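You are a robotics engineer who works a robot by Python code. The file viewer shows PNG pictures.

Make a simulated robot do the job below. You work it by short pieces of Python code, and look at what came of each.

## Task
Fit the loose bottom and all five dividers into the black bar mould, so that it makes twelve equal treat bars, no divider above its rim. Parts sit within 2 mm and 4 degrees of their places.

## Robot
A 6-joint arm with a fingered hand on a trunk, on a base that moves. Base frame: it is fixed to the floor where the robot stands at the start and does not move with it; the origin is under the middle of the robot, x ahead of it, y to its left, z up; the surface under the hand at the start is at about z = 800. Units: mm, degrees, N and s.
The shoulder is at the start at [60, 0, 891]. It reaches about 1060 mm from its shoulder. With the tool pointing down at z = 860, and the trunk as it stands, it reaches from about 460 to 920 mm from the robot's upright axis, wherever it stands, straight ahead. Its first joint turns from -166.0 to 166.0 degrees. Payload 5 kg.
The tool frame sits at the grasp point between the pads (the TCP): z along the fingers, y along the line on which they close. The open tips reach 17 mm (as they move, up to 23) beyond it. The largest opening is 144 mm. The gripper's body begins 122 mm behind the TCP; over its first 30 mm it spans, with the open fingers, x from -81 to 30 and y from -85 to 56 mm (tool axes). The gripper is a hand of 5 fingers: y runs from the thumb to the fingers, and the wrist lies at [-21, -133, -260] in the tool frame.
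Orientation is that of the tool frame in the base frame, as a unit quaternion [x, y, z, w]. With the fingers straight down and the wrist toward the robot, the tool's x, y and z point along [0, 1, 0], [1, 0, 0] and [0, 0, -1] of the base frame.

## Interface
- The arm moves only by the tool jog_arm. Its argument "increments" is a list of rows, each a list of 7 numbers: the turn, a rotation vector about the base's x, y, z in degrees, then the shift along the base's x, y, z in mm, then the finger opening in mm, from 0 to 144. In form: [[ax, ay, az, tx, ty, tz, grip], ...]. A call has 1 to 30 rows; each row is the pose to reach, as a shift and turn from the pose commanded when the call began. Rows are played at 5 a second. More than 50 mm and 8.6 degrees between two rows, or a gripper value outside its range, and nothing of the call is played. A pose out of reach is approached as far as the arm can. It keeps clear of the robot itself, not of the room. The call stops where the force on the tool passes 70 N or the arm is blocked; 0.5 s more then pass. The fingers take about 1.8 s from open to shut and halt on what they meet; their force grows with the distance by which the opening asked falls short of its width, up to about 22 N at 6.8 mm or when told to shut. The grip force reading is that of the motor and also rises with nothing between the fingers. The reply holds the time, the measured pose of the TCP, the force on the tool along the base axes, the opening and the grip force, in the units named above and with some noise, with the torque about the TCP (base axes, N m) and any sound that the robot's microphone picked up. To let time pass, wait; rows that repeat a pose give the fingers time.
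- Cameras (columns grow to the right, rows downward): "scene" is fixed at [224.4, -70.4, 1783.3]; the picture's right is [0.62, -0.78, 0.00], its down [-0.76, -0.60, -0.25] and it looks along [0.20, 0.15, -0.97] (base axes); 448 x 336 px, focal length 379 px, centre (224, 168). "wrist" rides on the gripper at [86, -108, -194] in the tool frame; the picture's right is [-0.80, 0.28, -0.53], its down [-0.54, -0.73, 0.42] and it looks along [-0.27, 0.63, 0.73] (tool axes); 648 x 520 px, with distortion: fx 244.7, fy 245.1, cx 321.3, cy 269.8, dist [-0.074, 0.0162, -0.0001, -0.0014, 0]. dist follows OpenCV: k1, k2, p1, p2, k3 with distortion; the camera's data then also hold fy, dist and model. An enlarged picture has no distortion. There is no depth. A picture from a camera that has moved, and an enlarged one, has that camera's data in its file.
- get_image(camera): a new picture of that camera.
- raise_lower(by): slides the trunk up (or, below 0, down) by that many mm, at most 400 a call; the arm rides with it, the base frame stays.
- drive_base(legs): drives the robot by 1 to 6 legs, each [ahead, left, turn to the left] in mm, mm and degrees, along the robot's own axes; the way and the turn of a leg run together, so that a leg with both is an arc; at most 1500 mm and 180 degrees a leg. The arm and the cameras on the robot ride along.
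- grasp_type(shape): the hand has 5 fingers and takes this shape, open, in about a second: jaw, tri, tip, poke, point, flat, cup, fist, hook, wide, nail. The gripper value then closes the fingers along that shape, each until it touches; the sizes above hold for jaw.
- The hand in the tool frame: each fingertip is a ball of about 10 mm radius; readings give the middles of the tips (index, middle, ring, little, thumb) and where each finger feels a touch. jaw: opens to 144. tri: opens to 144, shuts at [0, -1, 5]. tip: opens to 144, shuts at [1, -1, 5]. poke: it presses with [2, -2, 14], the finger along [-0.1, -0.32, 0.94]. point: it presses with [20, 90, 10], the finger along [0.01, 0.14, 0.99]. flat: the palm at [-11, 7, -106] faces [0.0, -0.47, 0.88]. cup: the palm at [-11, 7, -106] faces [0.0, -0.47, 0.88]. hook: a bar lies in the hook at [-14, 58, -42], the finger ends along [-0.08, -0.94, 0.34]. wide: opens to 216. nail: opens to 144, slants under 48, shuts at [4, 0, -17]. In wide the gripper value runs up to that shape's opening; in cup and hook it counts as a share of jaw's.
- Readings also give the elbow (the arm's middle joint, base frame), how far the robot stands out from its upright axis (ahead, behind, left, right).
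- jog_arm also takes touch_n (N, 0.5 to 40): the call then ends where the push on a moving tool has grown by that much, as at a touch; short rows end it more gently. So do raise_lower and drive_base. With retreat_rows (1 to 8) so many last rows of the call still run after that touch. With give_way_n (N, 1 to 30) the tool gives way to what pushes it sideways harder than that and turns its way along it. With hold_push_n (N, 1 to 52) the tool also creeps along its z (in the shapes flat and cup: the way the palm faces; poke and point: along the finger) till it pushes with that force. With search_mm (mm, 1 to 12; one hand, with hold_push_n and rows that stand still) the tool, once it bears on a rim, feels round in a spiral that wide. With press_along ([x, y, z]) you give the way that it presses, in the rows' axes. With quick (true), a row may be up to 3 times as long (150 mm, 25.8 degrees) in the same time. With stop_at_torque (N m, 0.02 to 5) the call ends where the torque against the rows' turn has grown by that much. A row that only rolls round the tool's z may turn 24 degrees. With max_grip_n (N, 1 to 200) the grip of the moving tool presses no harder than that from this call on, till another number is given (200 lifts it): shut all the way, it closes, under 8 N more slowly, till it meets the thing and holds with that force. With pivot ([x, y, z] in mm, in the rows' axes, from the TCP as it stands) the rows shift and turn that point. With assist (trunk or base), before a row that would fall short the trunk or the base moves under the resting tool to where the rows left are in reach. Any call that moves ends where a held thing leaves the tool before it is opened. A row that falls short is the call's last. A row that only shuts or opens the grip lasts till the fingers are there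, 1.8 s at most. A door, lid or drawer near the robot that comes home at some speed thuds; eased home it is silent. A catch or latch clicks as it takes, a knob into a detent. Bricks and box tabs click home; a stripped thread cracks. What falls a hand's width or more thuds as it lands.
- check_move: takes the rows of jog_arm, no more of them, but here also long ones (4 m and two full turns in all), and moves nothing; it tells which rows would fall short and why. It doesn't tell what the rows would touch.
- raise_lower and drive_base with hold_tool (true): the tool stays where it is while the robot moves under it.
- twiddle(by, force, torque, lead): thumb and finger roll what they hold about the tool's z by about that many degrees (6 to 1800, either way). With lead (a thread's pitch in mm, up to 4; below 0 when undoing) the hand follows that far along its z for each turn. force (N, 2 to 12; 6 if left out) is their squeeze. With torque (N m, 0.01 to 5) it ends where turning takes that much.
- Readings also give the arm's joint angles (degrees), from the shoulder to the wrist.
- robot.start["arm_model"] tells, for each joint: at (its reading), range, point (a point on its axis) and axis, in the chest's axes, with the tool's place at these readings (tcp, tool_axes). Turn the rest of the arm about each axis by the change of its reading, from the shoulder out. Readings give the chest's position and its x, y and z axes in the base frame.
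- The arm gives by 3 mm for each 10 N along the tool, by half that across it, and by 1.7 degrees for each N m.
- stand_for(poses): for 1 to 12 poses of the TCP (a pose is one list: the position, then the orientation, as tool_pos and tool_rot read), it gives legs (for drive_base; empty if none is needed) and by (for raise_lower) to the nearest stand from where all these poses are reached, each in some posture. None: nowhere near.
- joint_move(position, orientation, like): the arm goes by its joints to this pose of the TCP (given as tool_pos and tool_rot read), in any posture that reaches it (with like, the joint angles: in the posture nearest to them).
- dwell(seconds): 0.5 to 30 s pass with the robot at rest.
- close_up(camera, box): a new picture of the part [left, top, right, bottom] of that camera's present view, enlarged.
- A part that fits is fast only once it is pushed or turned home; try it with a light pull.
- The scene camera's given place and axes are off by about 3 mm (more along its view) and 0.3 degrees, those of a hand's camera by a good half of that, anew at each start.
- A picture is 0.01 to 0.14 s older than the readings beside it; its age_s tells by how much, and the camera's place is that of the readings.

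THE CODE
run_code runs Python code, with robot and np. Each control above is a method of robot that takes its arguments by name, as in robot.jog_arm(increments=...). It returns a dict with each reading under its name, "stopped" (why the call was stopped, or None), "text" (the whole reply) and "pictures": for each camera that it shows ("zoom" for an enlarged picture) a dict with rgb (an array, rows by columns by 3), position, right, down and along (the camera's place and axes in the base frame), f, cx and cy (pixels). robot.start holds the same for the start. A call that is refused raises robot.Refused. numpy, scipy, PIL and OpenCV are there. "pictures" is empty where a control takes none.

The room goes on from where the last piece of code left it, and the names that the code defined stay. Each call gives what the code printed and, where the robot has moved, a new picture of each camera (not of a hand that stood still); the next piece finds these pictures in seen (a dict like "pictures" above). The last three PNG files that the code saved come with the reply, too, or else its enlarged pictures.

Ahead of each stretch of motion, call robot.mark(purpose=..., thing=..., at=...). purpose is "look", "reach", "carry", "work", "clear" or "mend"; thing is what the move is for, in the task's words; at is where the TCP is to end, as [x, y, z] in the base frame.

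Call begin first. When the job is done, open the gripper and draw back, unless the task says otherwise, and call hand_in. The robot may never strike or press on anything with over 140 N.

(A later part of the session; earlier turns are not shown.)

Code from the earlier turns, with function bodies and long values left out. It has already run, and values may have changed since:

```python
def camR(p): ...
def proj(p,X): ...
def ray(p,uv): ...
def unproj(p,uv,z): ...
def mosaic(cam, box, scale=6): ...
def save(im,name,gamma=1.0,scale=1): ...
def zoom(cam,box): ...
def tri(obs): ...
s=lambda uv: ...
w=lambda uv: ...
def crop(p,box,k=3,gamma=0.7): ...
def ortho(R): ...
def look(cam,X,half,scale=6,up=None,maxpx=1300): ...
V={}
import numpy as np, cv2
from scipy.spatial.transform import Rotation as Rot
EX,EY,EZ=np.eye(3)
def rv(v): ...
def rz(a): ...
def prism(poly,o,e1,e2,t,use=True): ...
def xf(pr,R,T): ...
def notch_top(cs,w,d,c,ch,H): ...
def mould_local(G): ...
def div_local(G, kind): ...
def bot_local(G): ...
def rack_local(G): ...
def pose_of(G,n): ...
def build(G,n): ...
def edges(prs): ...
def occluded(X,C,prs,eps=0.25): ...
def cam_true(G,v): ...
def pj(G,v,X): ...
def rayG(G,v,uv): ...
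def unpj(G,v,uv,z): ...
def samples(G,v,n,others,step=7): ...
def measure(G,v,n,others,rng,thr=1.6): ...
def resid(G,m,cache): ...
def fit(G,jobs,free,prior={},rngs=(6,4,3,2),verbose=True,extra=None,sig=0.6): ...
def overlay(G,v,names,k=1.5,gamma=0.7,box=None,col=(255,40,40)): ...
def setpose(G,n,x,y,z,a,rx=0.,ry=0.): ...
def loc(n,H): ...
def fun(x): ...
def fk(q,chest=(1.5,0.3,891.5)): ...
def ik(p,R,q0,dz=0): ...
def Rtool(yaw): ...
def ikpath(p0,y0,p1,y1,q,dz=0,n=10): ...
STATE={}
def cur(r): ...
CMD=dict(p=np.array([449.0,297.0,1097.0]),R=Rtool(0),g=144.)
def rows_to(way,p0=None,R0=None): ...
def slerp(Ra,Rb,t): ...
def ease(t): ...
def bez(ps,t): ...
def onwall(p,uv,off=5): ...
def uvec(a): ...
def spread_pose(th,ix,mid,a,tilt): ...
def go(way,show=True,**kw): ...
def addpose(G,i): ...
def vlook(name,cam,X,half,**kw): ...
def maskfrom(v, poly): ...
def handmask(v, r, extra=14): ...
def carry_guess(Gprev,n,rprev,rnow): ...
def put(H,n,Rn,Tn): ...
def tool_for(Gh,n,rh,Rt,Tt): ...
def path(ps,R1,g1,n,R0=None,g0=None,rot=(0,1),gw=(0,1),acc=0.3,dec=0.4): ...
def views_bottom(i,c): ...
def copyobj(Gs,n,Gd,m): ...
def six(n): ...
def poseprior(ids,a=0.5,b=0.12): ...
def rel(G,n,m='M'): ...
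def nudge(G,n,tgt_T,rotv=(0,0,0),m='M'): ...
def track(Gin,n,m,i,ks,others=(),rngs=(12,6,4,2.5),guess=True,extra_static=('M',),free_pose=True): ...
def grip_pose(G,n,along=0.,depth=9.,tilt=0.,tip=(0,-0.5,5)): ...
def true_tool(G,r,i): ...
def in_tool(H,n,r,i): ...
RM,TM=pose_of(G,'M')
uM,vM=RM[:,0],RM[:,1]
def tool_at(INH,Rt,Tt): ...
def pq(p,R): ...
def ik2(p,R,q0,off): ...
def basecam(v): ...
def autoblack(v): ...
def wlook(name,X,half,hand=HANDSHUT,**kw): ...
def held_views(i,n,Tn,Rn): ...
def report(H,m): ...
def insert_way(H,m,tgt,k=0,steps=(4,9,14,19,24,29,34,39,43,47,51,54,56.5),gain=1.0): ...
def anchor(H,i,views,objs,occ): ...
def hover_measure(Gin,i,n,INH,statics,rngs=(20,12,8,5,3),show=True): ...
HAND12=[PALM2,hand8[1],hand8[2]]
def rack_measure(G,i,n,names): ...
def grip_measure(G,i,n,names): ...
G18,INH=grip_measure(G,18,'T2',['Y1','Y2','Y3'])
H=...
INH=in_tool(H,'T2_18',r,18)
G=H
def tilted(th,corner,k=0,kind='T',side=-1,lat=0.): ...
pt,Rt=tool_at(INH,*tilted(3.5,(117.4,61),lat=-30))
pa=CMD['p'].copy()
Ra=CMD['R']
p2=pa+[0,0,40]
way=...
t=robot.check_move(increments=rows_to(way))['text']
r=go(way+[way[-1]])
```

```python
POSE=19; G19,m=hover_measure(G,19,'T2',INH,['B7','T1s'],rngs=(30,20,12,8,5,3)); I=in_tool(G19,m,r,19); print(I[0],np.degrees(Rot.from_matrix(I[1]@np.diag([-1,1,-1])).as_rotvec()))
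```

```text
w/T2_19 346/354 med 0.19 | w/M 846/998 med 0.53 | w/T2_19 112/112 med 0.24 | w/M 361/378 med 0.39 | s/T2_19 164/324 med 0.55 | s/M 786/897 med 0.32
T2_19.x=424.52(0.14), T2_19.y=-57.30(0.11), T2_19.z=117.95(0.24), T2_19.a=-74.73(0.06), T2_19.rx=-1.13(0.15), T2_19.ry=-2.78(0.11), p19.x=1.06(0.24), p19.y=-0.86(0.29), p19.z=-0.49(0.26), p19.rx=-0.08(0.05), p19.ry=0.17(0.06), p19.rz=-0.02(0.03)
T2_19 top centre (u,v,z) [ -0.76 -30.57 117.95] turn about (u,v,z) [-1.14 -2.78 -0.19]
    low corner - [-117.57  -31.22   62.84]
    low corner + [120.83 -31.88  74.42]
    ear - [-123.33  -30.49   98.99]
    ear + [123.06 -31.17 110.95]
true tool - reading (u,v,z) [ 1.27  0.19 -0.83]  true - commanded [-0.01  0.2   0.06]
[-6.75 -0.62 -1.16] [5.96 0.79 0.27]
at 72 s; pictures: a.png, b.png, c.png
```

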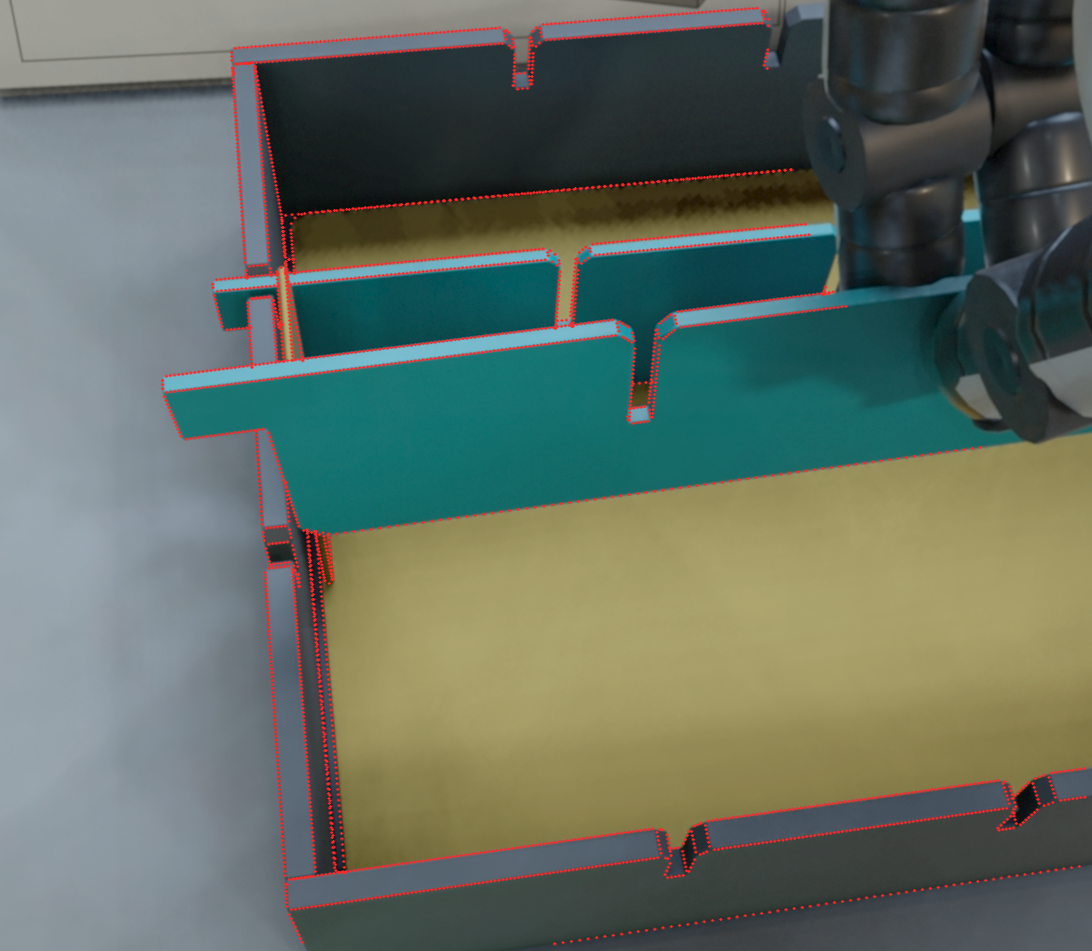

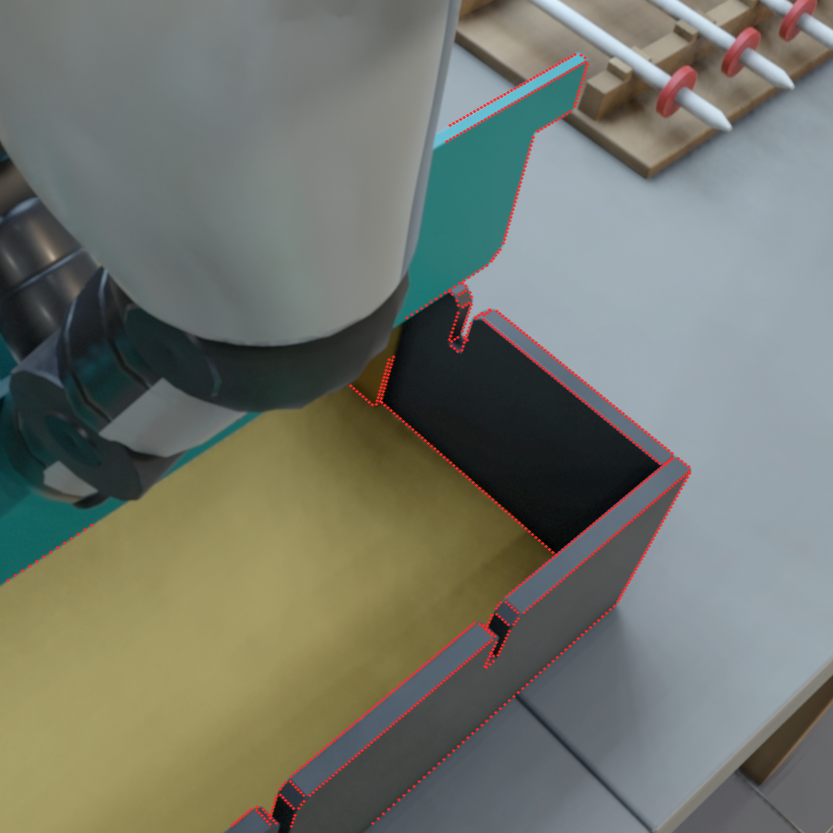

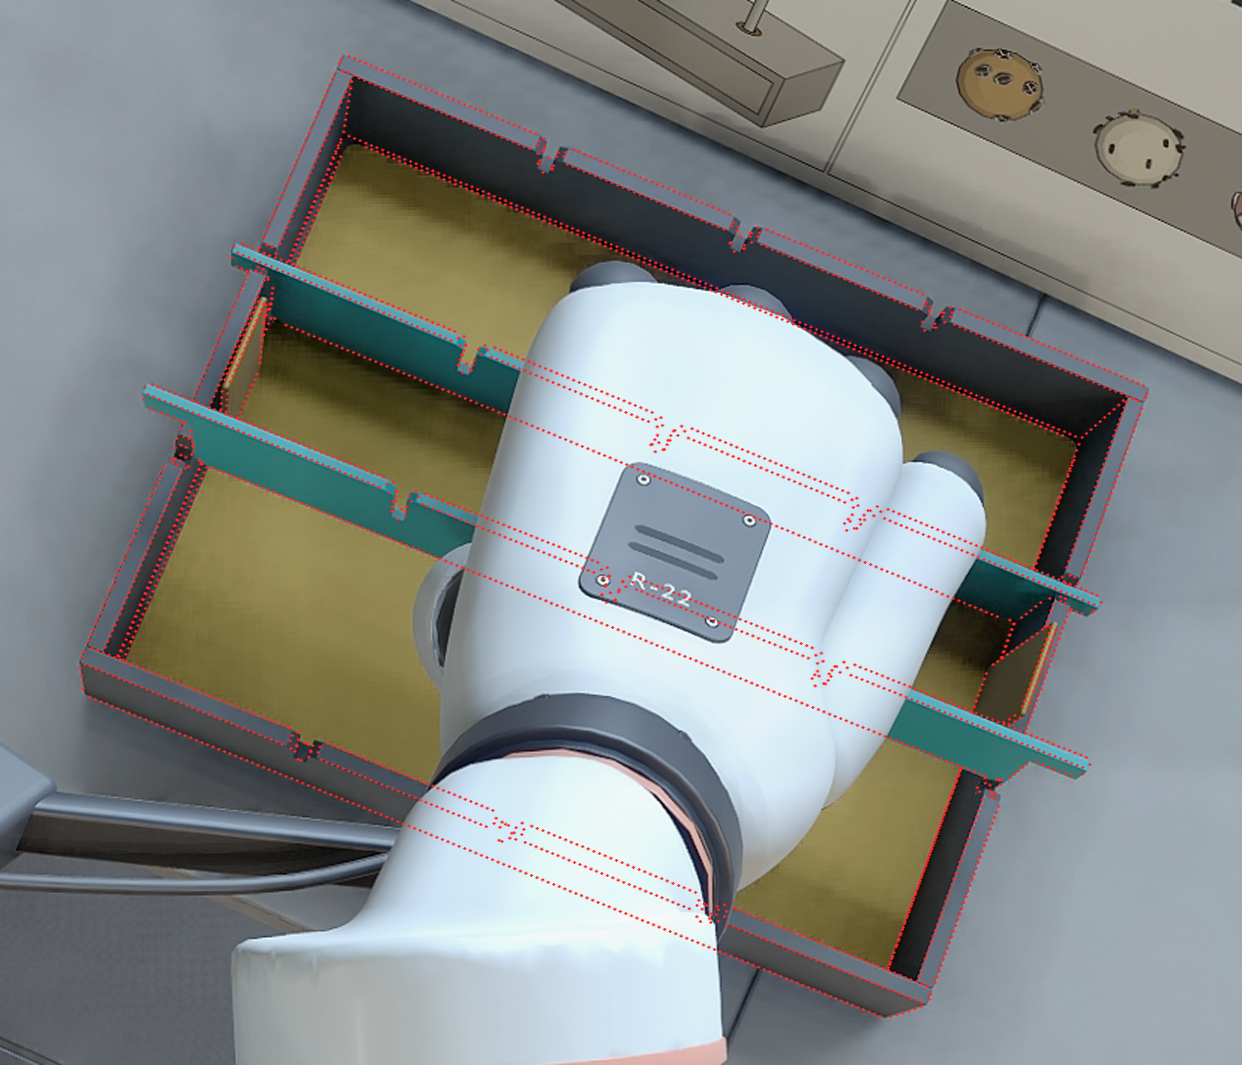

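```python
def cmd_for(H,m,Rt,Tt):
    Rn,Tn=pose_of(H,m); dR=Rt@Rn.T; return Tt+dR@(CMD['p']-Tn),dR@CMD['R']
seq=[(3.1,117.7,59.5),(3.5,117.8,54.5),(3.5,117.9,49.5),(3.5,118,44.5),(3.5,118,39.5),(3.5,118.6,36),(3.3,120.3,35),(2.6,121.3,34.5),(1.6,121.5,33.5),(0.6,121.5,31),(0.2,120.6,27),(0,119.9,22),(0,119.6,17),(0,119.6,12),(0,119.6,8),(0,119.6,5),(0,119.6,3.2)]
way=[cmd_for(G19,m,*tilted(th,(cu,cz),lat=-30))+(0,) for th,cu,cz in seq]
t=robot.check_move(increments=rows_to(way))['text']; print(t[:60])
r=go(way,touch_n=7); print('force u,v,z',RM.T@np.array(r['ft_force']))
```

```text
every row is in reach
fingertips at the last pose, as now be
clock: 75.8
tool_pos: [422.7, -50.4, 854.7]
tool_rot: [0.604, 0.795, 0.04, 0.04]
ft_force: [-1.9, -0.3, 4.2]
torque: [0.04, 0.04, 0.0]
finger_gap: 1.8
gripper_force: 22.0
shape: tri
fingertips: [[11.9, 6.6, 5.1], [-11.9, 7.2, 3.9], [-35.6, -6.6, -92.3], [-53.3, -7.8, -100.1], [0.1, -11.5, 2.8]]
touch: [[11.9, 0.0, 4.0], [-12.3, 0.0, 2.4], -, -, [0.4, -2.8, 3.9]]
joint angles: [17.1, -7.4, 0.0, 123.9, 33.4, 37.2, -73.2]
elbow: [-98.6, 1.4, 1245.4]
joints allow a turn about the tool's z of: [10.0, -90.0]
trunk travel left (down, up): [-300.0, 290.0]
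robot x, y, heading: [-153.4, -4.0, 0.1]
stands out: [638.0, 319.0, 319.0, 319.0]
chest position: [-147.9, 0.4, 891.1]
chest axes: [[1.0, -0.0001, -0.0002], [0.0001, 1.0, -0.0002], [0.0002, 0.0002, 1.0]]
stopped: None | pos err [-1.2   0.61  2.62] rot err [-0.08  0.35 -0.51]
force u,v,z [-0.22 -1.91  4.2 ]
at 76 s; pictures: scene, wrist
```

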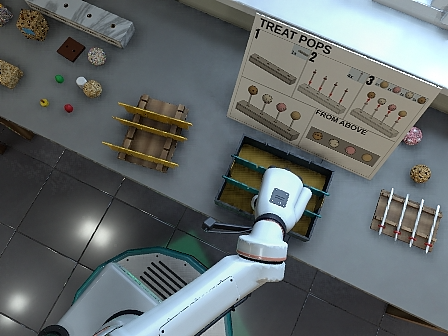

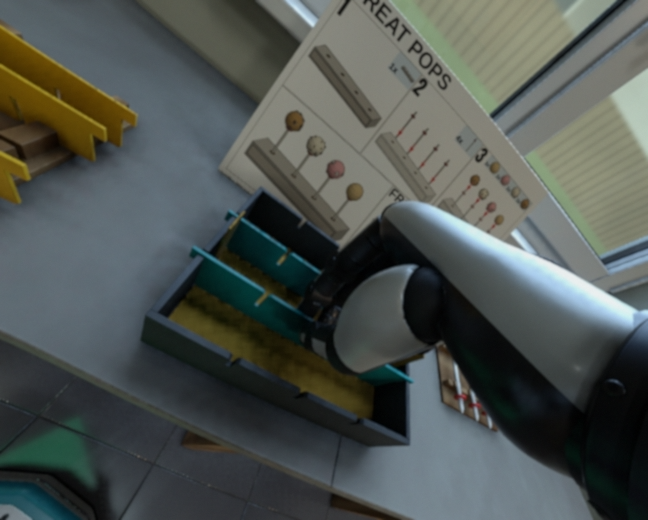

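```python
POSE=20; G20,m=hover_measure(G19,20,'T2',I,['B7','T1s'],rngs=(30,20,12,8,5,3)); I=in_tool(G20,m,r,20); print(I[0],np.degrees(Rot.from_matrix(I[1]@np.diag([-1,1,-1])).as_rotvec()))
```

```text
w/T2_20 333/348 med 0.16 | w/M 721/789 med 0.50 | w/T2_20 97/98 med 0.19 | w/M 498/511 med 0.38 | s/T2_20 156/295 med 0.19 | s/M 815/903 med 0.31
T2_20.x=425.71(0.12), T2_20.y=-57.88(0.09), T2_20.z=55.41(0.20), T2_20.a=-74.58(0.06), T2_20.rx=0.07(0.15), T2_20.ry=-0.10(0.10), p20.x=2.24(0.17), p20.y=-0.89(0.19), p20.z=-0.31(0.18), p20.rx=-0.23(0.05), p20.ry=0.18(0.06), p20.rz=-0.04(0.02)
T2_20 top centre (u,v,z) [  0.12 -29.57  55.41] turn about (u,v,z) [ 0.07 -0.1  -0.03]
    low corner - [-119.14  -29.44    5.81]
    low corner + [119.55 -29.58   6.23]
    ear - [-123.2   -29.48   42.19]
    ear + [123.49 -29.63  42.63]
true tool - reading (u,v,z) [ 2.08  1.12 -0.57]  true - commanded [1.17 0.13 2.05]
[-5.97 -0.   -1.93] [6.12 0.94 0.1 ]
at 76 s; pictures: a.png, b.png, c.png
```

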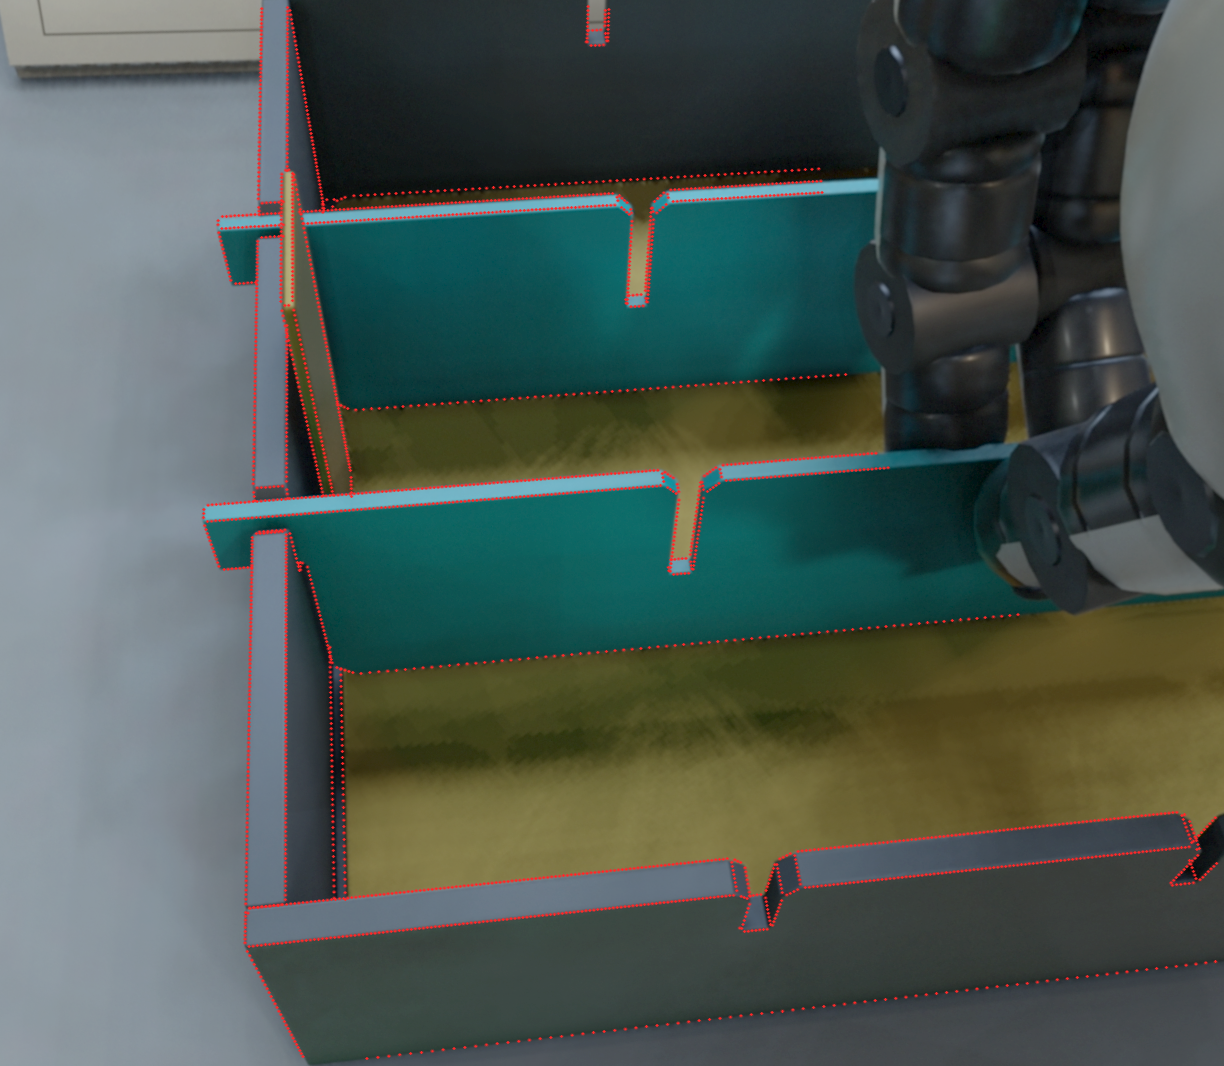

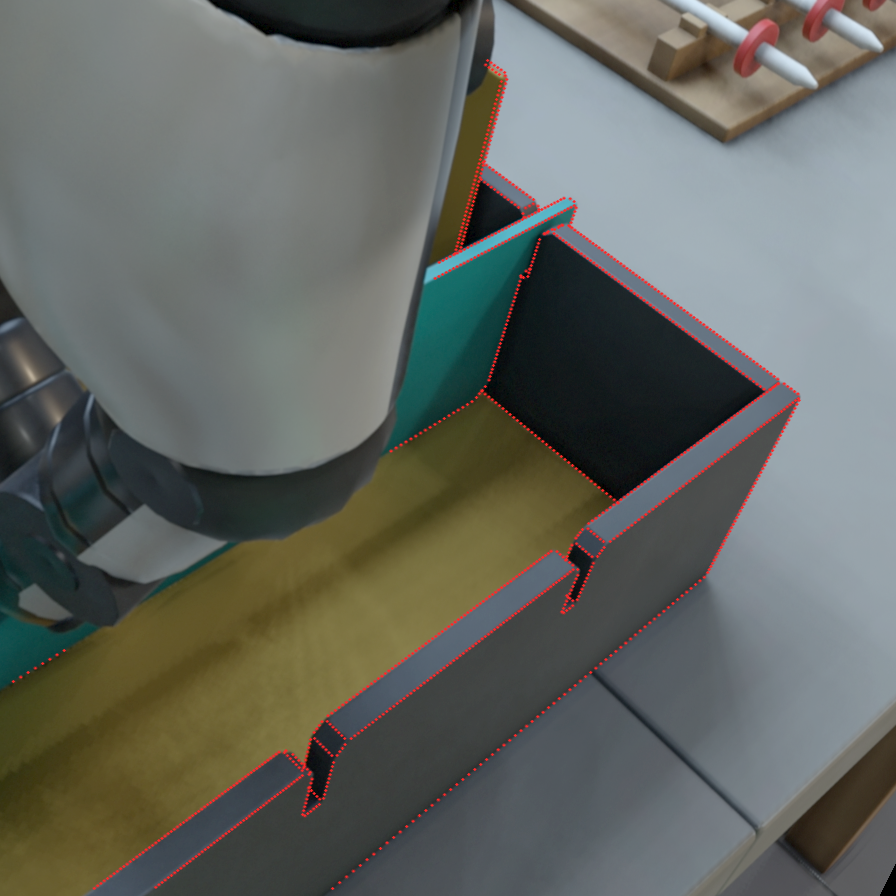

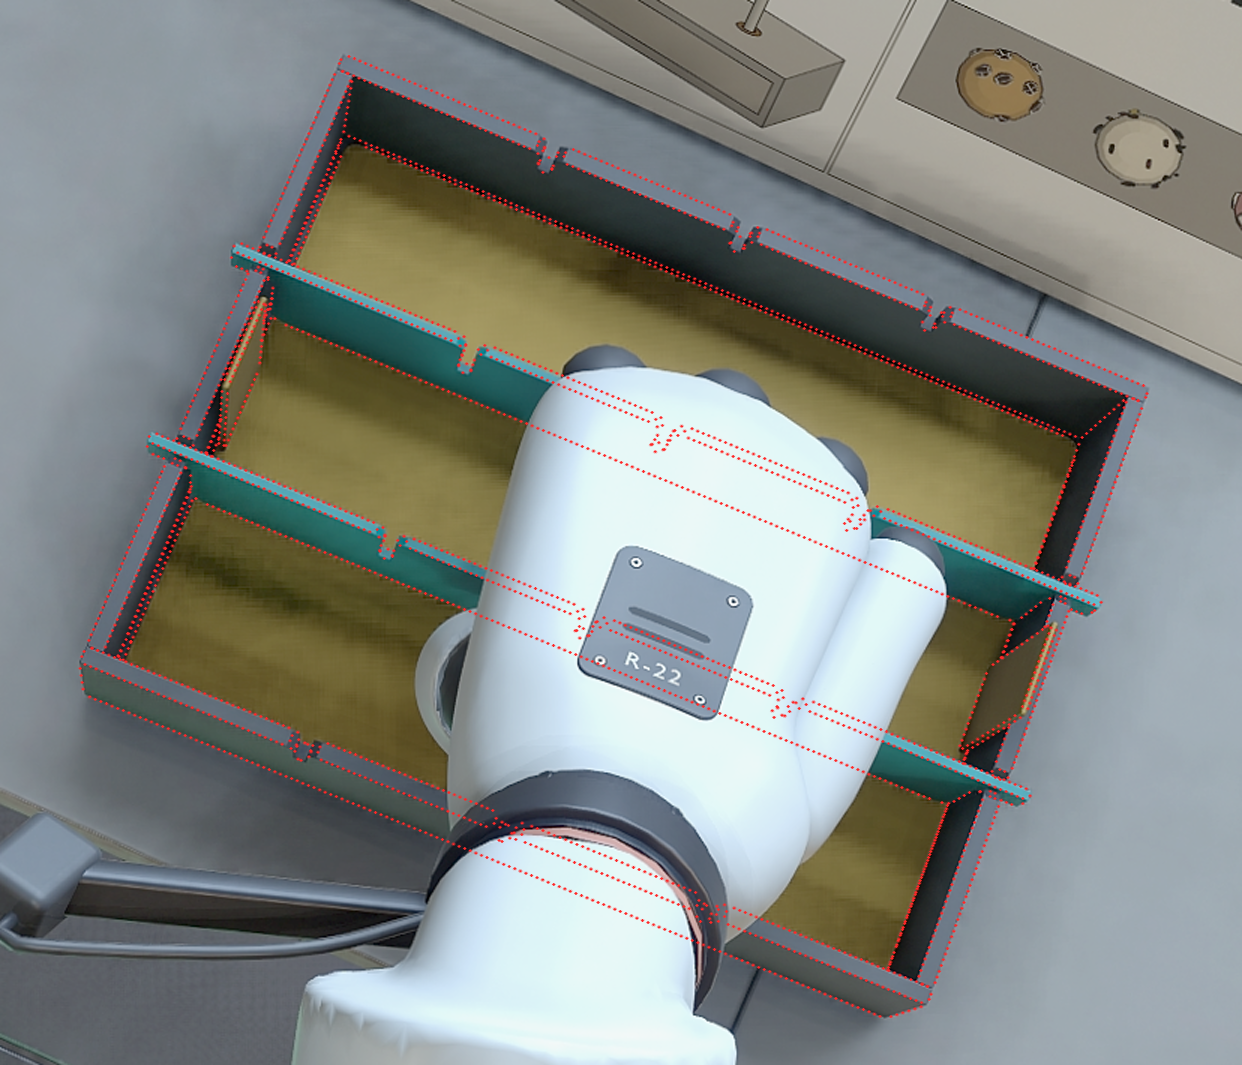

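```python
G=G20; copyobj(G,'T2_20',G,'T2s')
def release_and_go(thing,nxt,n,via,nrows=13,gap=12,rot=(0,.8),up=28):
    pa=CMD['p'].copy(); Rc=CMD['R']
    robot.mark(purpose='clear',thing=thing,at=[float(x) for x in pa+[0,0,up]])
    r=go([(pa,Rc,gap),(pa+[0,0,5],Rc,gap),(pa+[0,0,15],Rc,gap),(pa+[0,0,up],Rc,gap)],show=False); print(r['tool_pos'],r['ft_force'],r['fingertips'],r['stopped'])
    if r['stopped']: return r
    pg,Rg=grip_pose(G,n,along=0,depth=8.5,tilt=5,tip=(0,-0.8,5)); ph=pg+[0,0,26]; pa=CMD['p'].copy()
    robot.mark(purpose='reach',thing=nxt,at=[float(x) for x in pg])
    way=path([pa,pa+[0,8,50],via,ph+[3,-15,50],ph],Rg,gap,nrows,acc=.15,dec=.45,rot=rot)
    t=robot.check_move(increments=rows_to(way))['text']; print(t[:100])
    if t.startswith('every'): r=go(way+[way[-1]])
    return r
r=release_and_go('second teal divider','first yellow divider','Y1',(420,140,935))
```

```text
[424.3, -50.5, 879.7] [-0.1, -0.4, 0.9] [[11.8, 16.0, 6.5], [-12.2, 16.6, 4.8], [-34.7, -9.7, -78.8], [-51.6, -10.4, -88.9], [0.7, -17.0, 3.4]] None
every row is in reach
fingertips at the last pose, as now bent (base frame): [[422.0, 329.0, 876.0],
clock: 82.2
tool_pos: [410.2, 311.3, 880.7]
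tool_rot: [0.565, 0.824, 0.034, 0.023]
ft_force: [0.2, 0.3, -0.1]
torque: [-0.02, -0.03, -0.01]
finger_gap: 10.8
gripper_force: 0.0
shape: tri
fingertips: [[11.8, 16.0, 6.5], [-12.2, 16.6, 4.8], [-34.7, -9.7, -78.8], [-51.4, -12.0, -87.9], [0.7, -17.0, 3.4]]
joint angles: [-33.0, -0.5, 0.0, 112.1, -25.2, 32.8, 15.4]
elbow: [-54.7, 21.6, 1247.7]
joints allow a turn about the tool's z of: [140.0, 0.0]
trunk travel left (down, up): [-300.0, 290.0]
robot x, y, heading: [-153.4, -4.0, 0.1]
stands out: [631.0, 319.0, 360.0, 319.0]
chest position: [-148.9, 1.7, 890.1]
chest axes: [[1.0, -0.0001, -0.0006], [0.0001, 1.0, -0.0011], [0.0006, 0.0011, 1.0]]
stopped: None | pos err [-1.05  0.13 -0.18] rot err [-0.08  0.29 -0.28]
at 82 s; pictures: scene, wrist
```

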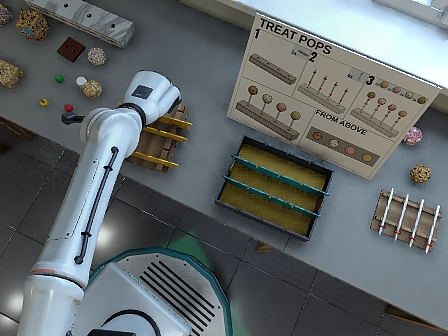

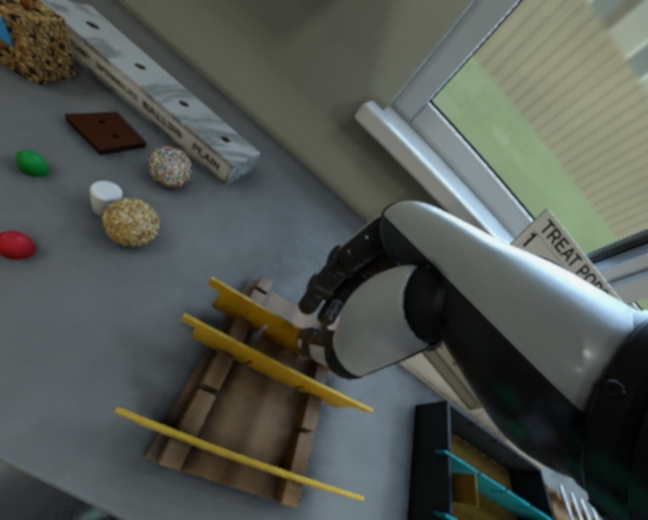

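```python
POSE=21; p,R=cur(r)
vs=vlook('s21_m','scene',TM+[0,0,45],(175,150)); 
H=fit(G,[(vs,['M','T1s','T2s'],['B7'])],['M.x','M.y','M.a']+[n+'.'+k for n in ('T1s','T2s') for k in ('x','y','a','rx')],{},rngs=(4,3,2.5),sig=2); report(H,'T1s'); report(H,'T2s')
save(overlay(H,vs,['M','T1s','T2s','B7'],k=1.5,gamma=.6),'c.png')
def rack_measure(G,i,n,names,loose=()):
    Tn=pose_of(G,n)[1]; v=wlook('w%d_rack'%i,Tn+[0,0,-15]-uvec(G[n+'.a']+90)*15,(130,105),hand=HAND12,up=[1,0.4,0.3]); vs=vlook('s%d_rack'%i,'scene',[375,290,840],(150,120))
    H=dict(G); fr=[a+'.'+k for a in loose for k in ('x','y','a','rx')]; pp=poseprior([i],1.5,.3)
    if loose: H=fit(H,[(vs,list(loose),list(names)+['R'])],fr,{k:(H[k],2) for k in fr},rngs=(10,6,4,3),sig=2,verbose=False)
    H=anchor(H,i,[v],list(names),['R']); pr_=dict(pp); pr_.update({k:(H[k],2) for k in fr})
    H=fit(H,[(v,list(names),['R']),(vs,list(names),['R'])],list(pp)+fr,pr_,rngs=(4,3,2.5),sig=2)
    o,Rr=in_tool(H,n,STATE['r'],i); pt_,Rt_=true_tool(H,STATE['r'],i)
    print('divider in tool',o,np.degrees(Rot.from_matrix(Rr@np.diag([-1,1,-1])).as_rotvec()),'true-cmd',pt_-CMD['p'],np.degrees(Rot.from_matrix(Rt_@CMD['R'].T).as_rotvec()))
    save(overlay(H,v,list(names)+['R'],k=1),'a.png'); save(overlay(H,vs,list(names)+['R'],k=1.5),'b.png'); return H
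H['Y2.rx']=3; H['Y2.x']-=2.2; H['Y2.y']-=0.9
G21=rack_measure(H,21,'Y1',['Y1','Y2','Y3'],loose=['Y2'])
```

```text
s/M 887/908 med 0.23 | s/T1s 296/302 med 0.07 | s/T2s 290/295 med 0.08
M.x=454.23(0.07), M.y=-49.87(0.08), M.a=-74.55(0.04), T1s.x=483.02(0.11), T1s.y=-42.50(0.16), T1s.a=-74.55(0.07), T1s.rx=0.00(0.36), T2s.x=425.58(0.11), T2s.y=-57.90(0.18), T2s.a=-74.58(0.07), T2s.rx=0.51(0.34)
T1s top centre (u,v,z) [ 0.58 29.72 55.49] turn about (u,v,z) [ 0.   -0.04  0.  ]
    low corner - [-118.74   29.72    6.02]
    low corner + [119.95  29.72   6.17]
    ear - [-122.76   29.71   42.41]
    ear + [123.93  29.72  42.56]
T2s top centre (u,v,z) [  0.11 -29.76  55.41] turn about (u,v,z) [ 0.51 -0.1  -0.03]
    low corner - [-119.14  -29.26    5.81]
    low corner + [119.54 -29.38   6.24]
    ear - [-123.21  -29.58   42.19]
    ear + [123.48 -29.7   42.63]
w/Y1 216/257 med 0.39 | w/Y2 460/469 med 0.28 | w/Y3 67/93 med 0.38 | s/Y1 79/203 med 0.18 | s/Y2 115/199 med 0.20 | s/Y3 125/202 med 0.19
p21.x=0.77(0.54), p21.y=-0.44(0.84), p21.z=-0.09(0.42), p21.rx=-0.06(0.16), p21.ry=0.03(0.13), p21.rz=0.11(0.09), Y2.x=371.92(0.12), Y2.y=296.18(0.14), Y2.a=-68.50(0.07), Y2.rx=4.97(0.18)
divider in tool [ 0.11 -1.8  22.17] [ 4.58  0.03 -0.17] true-cmd [-0.31 -0.23 -0.31] [-0.14  0.31 -0.17]
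at 82 s; pictures: c.png, a.png, b.png
```

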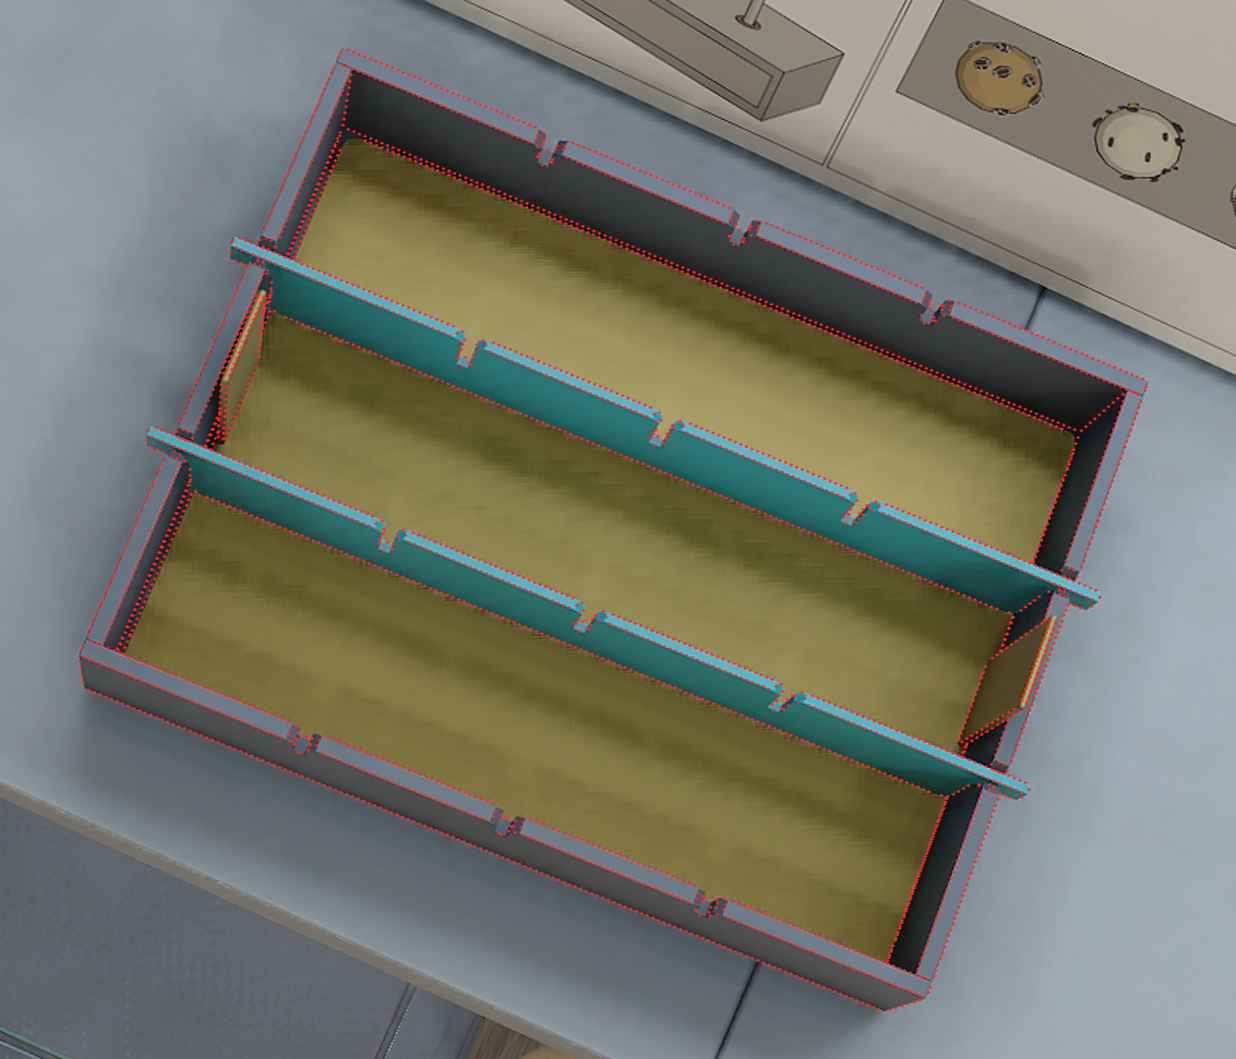

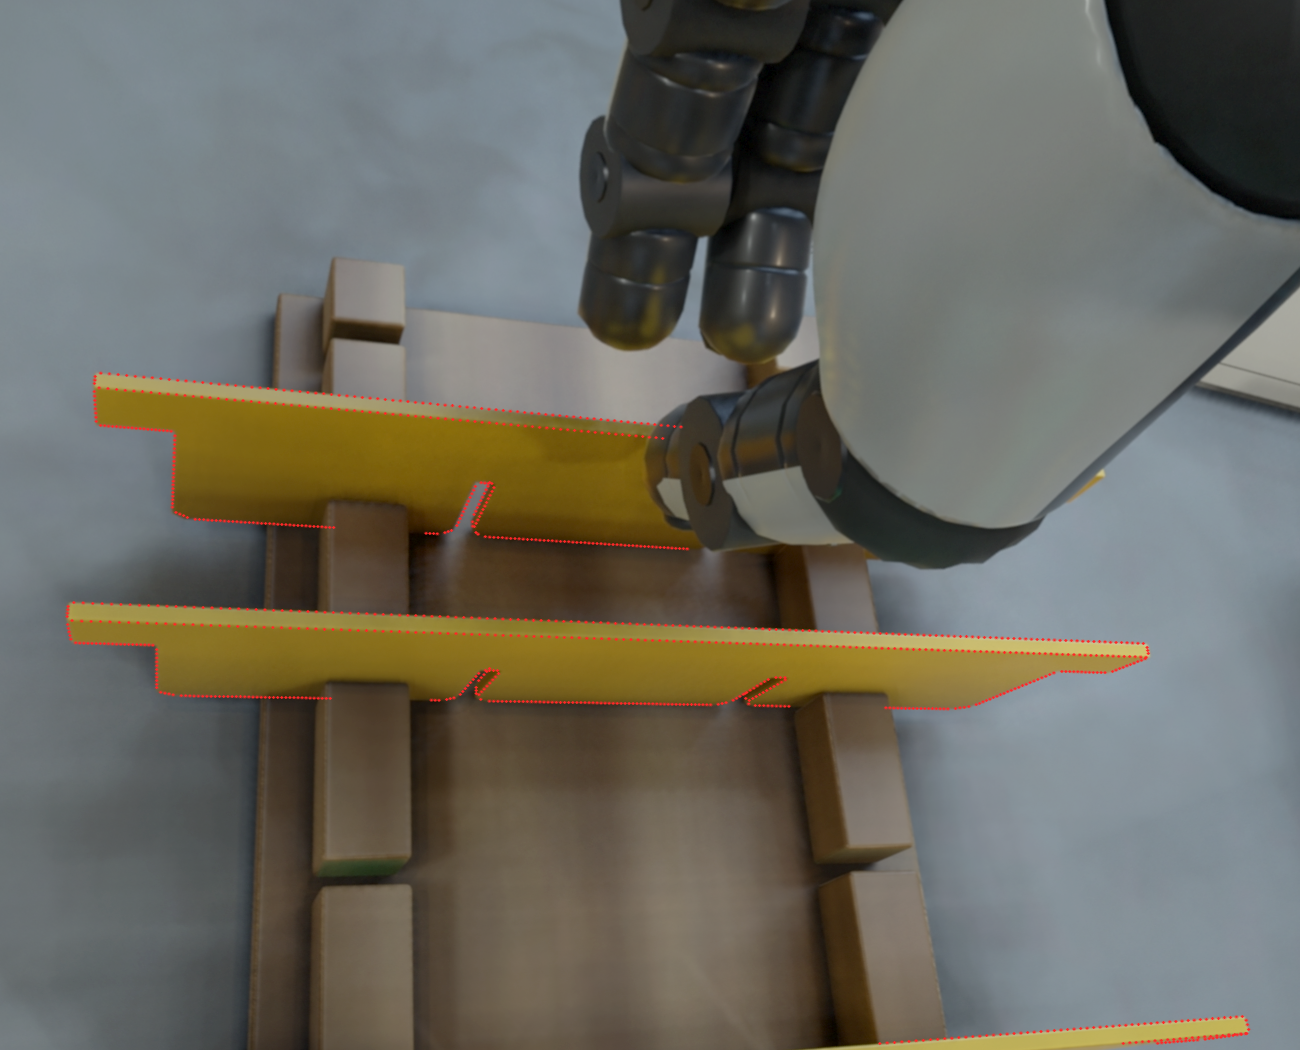

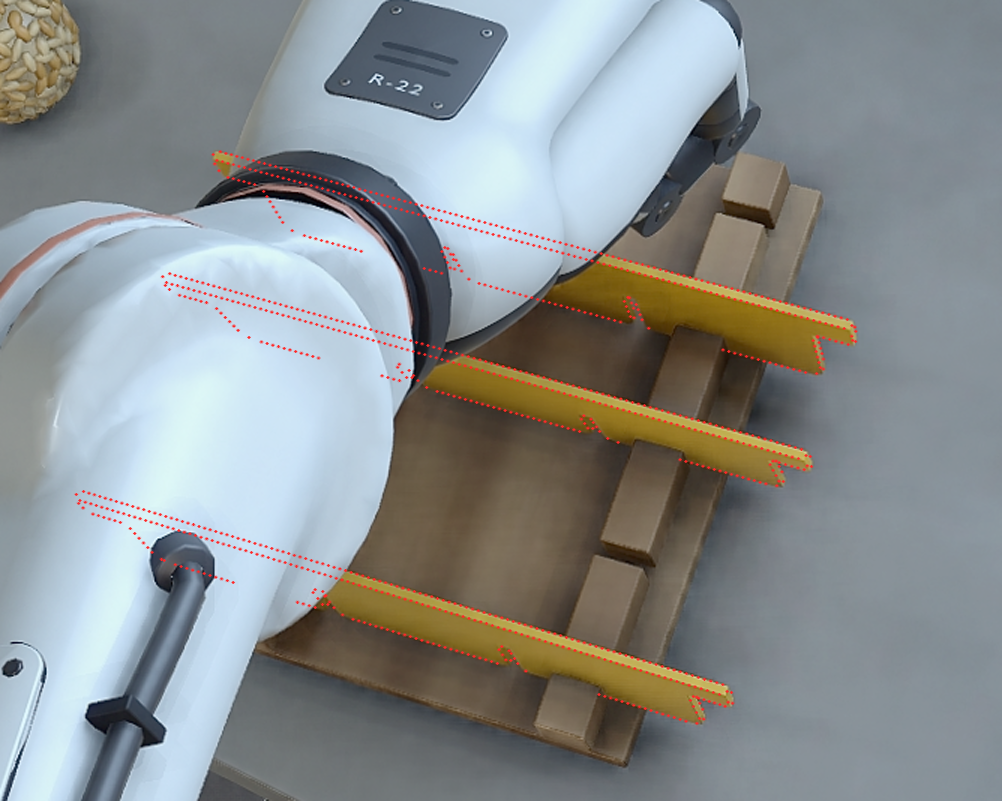

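```python
G=G21; RM,TM=pose_of(G,'M'); uM,vM=RM[:,0],RM[:,1]
def descend_grip(dv=0.,D=26.,dx=0.):
    pa=CMD['p'].copy(); Rc=CMD['R']; vR=Rc[:,1]*[1,1,0]; vR/=np.linalg.norm(vR)
    way=[(pa+(vR*dv+Rc[:,0]*dx)*min(1,f*4)-EZ*D*f,Rc,CMD['g']) for f in (0.16,0.36,0.56,0.76,0.93,1)]
    r=go(way,touch_n=8,show=False); print(r['tool_pos'],r['ft_force'],r.get('touch'),r['stopped'])
    if r['stopped'] is None: r=go([(CMD['p'],CMD['R'],0)])
    return r
r=descend_grip(0,26.3)
```

```text
[410.2, 312.6, 854.4] [-0.8, 0.0, 0.8] None None
clock: 84.6
tool_pos: [410.5, 312.1, 854.3]
tool_rot: [0.565, 0.824, 0.034, 0.023]
ft_force: [-0.5, -0.4, -0.1]
mean force: [-0.06, -0.05, 0.05]
torque: [0.02, 0.02, -0.02]
finger_gap: 0.2
gripper_force: 22.3
shape: tri
fingertips: [[11.8, 8.1, 6.3], [-11.7, 9.3, 5.1], [-34.9, -11.0, -81.6], [-50.6, -11.5, -89.7], [-0.5, -10.8, 3.6]]
touch: [[11.3, 1.5, 4.9], [-11.8, 0.7, 4.3], -, -, [-0.3, -1.8, 4.8]]
joint angles: [-33.0, 0.9, 0.0, 114.5, -26.3, 28.6, 19.0]
elbow: [-50.6, 26.0, 1242.9]
joints allow a turn about the tool's z of: [150.0, 0.0]
trunk travel left (down, up): [-300.0, 290.0]
robot x, y, heading: [-153.4, -4.0, 0.1]
stands out: [628.0, 319.0, 360.0, 319.0]
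chest position: [-148.9, 1.7, 890.0]
chest axes: [[1.0, -0.0001, -0.0006], [0.0001, 1.0, -0.0011], [0.0006, 0.0011, 1.0]]
stopped: None | pos err [-0.75  0.93 -0.28] rot err [-0.08  0.29 -0.28]
at 85 s; pictures: scene, wrist
```

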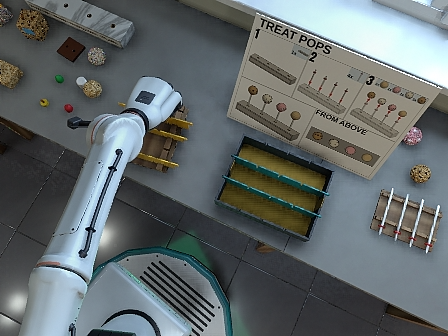

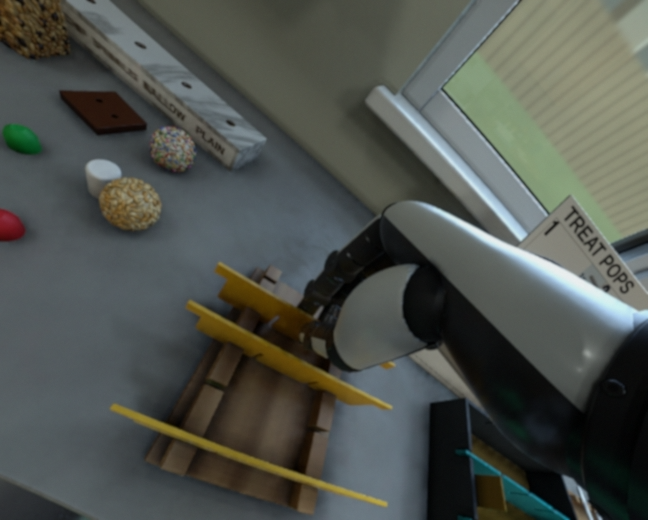

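```python
def grip_measure(G,i,n,names):
    Tn=pose_of(G,n)[1]; v=wlook('w%d_rack'%i,Tn+[0,0,-15]-uvec(G[n+'.a']+90)*15,(130,100),up=[1,0.4,0.3]); vs=vlook('s%d'%i,'scene',Tn-[0,0,20],(130,100)); vs['mask']=[]
    m='%s_%d'%(n,i); H=dict(G); copyobj(G,n,H,m); pp=poseprior([i],1.5,.3); fr=[m+'.'+k for k in ('x','y','a','rx')]; pf={k:(H[k],2) for k in fr}
    H=fit(H,[(vs,[m],['R']+list(names))],fr,pf,rngs=(6,4,3),sig=2,verbose=False)
    H=anchor(H,i,[v],list(names)+[m],['R']); pf.update(pp)
    H=fit(H,[(v,list(names)+[m],['R']),(vs,list(names)+[m],['R'])],list(pp)+fr,pf,rngs=(5,3,2.5),sig=2)
    I=in_tool(H,m,STATE['r'],i); print('in tool',I[0],np.degrees(Rot.from_matrix(I[1]@np.diag([-1,1,-1])).as_rotvec()))
    save(overlay(H,v,list(names)+[m,'R'],k=1),'a.png'); save(overlay(H,vs,list(names)+[m,'R'],k=1.5),'b.png'); return H,I
POSE=22; G22,INH=grip_measure(G,22,'Y1',['Y2','Y3']); G=G22
def plan_yellow(INH,upos,nrows=17,th=4.2):
    pt,Rt=tool_at(INH,*tilted(th,(87.9,60),k=-90,kind='Y',lat=upos))
    pa=CMD['p'].copy(); Ra=CMD['R']
    way=[(pa+[0,0,dz],Ra,0) for dz in (4,12,24,40)]; p2=pa+[0,0,40]; d=(pt-pa)*[1,1,0]; d/=np.linalg.norm(d)
    way+=path([p2,p2+[0,0,75],pa+d*60+[0,0,108],pt-d*110+[0,0,62],pt+[0,0,55],pt],Rt,0,nrows,R0=Ra,g0=0,acc=0.12,dec=.4,rot=(.06,.92))
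    q=np.array(STATE['r']['joint angles']); off=np.array([-150,0,0.])
    for p_,R_,g in way[3:]:
        c=p_+R_@(INH[0]+INH[1]@[102,0,-49.4]); c2=p_+R_@(INH[0]+INH[1]@[-102,0,-49.4]); q,e=ik2(p_,R_,q,off)
        print(np.round(RM.T@(c-TM)),np.round(RM.T@(c2-TM)),np.round(q),'cam',np.round(p_+R_@[86,-108,-194]))
    t=robot.check_move(increments=rows_to(way))['text']; print(t[:200]); return way
way=plan_yellow(INH,60,nrows=18)
```

```text
w/Y2 463/474 med 0.33 | w/Y3 13/13 med 0.12 | w/Y1_22 172/224 med 0.37 | s/Y2 99/199 med 0.25 | s/Y3 3/75 med 0.28 | s/Y1_22 84/205 med 0.20
p22.x=0.03(0.39), p22.y=-1.08(0.71), p22.z=0.50(0.47), p22.rx=0.01(0.16), p22.ry=0.01(0.11), p22.rz=0.00(0.07), Y1_22.x=411.95(0.13), Y1_22.y=310.99(0.13), Y1_22.a=-67.94(0.08), Y1_22.rx=-1.09(0.28)
in tool [-0.59  1.62 -3.45] [ 5.79 -0.02 -0.93]
[-258.   68.   48.] [-460.   43.   48.] [-33.  -1.   0. 111. -25.  34.  14.] cam [ 264.  346. 1078.]
[-257.   68.   60.] [-459.   43.   59.] [-33.  -1.   0. 110. -24.  36.  12.] cam [ 264.  345. 1090.]
[-244.   60.   85.] [-448.   48.   85.] [-33.  -3.   0. 108. -28.  41.  14.] cam [ 268.  342. 1116.]
[-216.   48.  102.] [-420.   52.  100.] [-31.  -4.   0. 107. -31.  45.  17.] cam [ 277.  327. 1131.]
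[-185.   34.  110.] [-388.   58.  108.] [-29.  -6.   0. 107. -35.  48.  21.] cam [ 288.  310. 1139.]
[-155.   19.  115.] [-354.   65.  111.] [-27.  -7.   0. 108. -39.  51.  25.] cam [ 301.  294. 1143.]
[-127.    3.  118.] [-318.   72.  114.] [-26.  -7.   0. 108. -44.  55.  30.] cam [ 318.  277. 1145.]
[-99. -14. 120.] [-280.   80.  115.] [-24.  -7.   0. 107. -48.  59.  35.] cam [ 337.  260. 1147.]
[-74. -30. 122.] [-241.   87.  115.] [-22.  -6.   0. 106. -53.  63.  40.] cam [ 358.  241. 1147.]
[-51. -45. 123.] [-200.   94.  114.] [-20.  -5.   0. 105. -56.  67.  44.] cam [ 382.  220. 1146.]
[-29. -59. 123.] [-158.   99.  113.] [-18.  -3.   0. 103. -60.  72.  47.] cam [ 406.  197. 1145.]
[ -8. -71. 121.] [-115.  102.  111.] [-15.  -1.   0. 102. -62.  76.  50.] cam [ 431.  170. 1142.]
[ 13. -82. 119.] [-72. 104. 107.] [-13.   1.   0.  99. -65.  79.  53.] cam [ 456.  141. 1138.]
[ 31. -90. 115.] [-31. 104. 102.] [-10.   4.   0.  97. -67.  83.  55.] cam [ 479.  112. 1133.]
[ 46. -96. 109.] [  5. 103.  95.] [ -8.   6.   0.  95. -69.  86.  57.] cam [ 500.   85. 1125.]
[  57. -100.   99.] [ 35. 102.  85.] [ -6.   9.   0.  94. -70.  88.  59.] cam [ 517.   62. 1115.]
[  60. -102.   87.] [ 53. 101.  73.] [ -6.  11.   0.  92. -71.  90.  62.] cam [ 531.   47. 1102.]
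[  60. -103.   78.] [ 60. 100.  63.] [ -5.  12.   0.  92. -71.  91.  64.] cam [ 536.   42. 1092.]
[  60. -103.   74.] [ 60. 100.  59.] [ -5.  12.   0.  93. -71.  90.  64.] cam [ 536.   42. 1088.]
every row is in reach
fingertips at the last pose, as now bent (base frame): [[485.0, -111.0, 907.0], [462.0, -117.0, 909.0], [439.0, -95.0, 995.0], [424.0, -97.0, 1005.0], [469.0, -95.0, 908.0]]
at 85 s; pictures: scene, wrist, a.png, b.png
```

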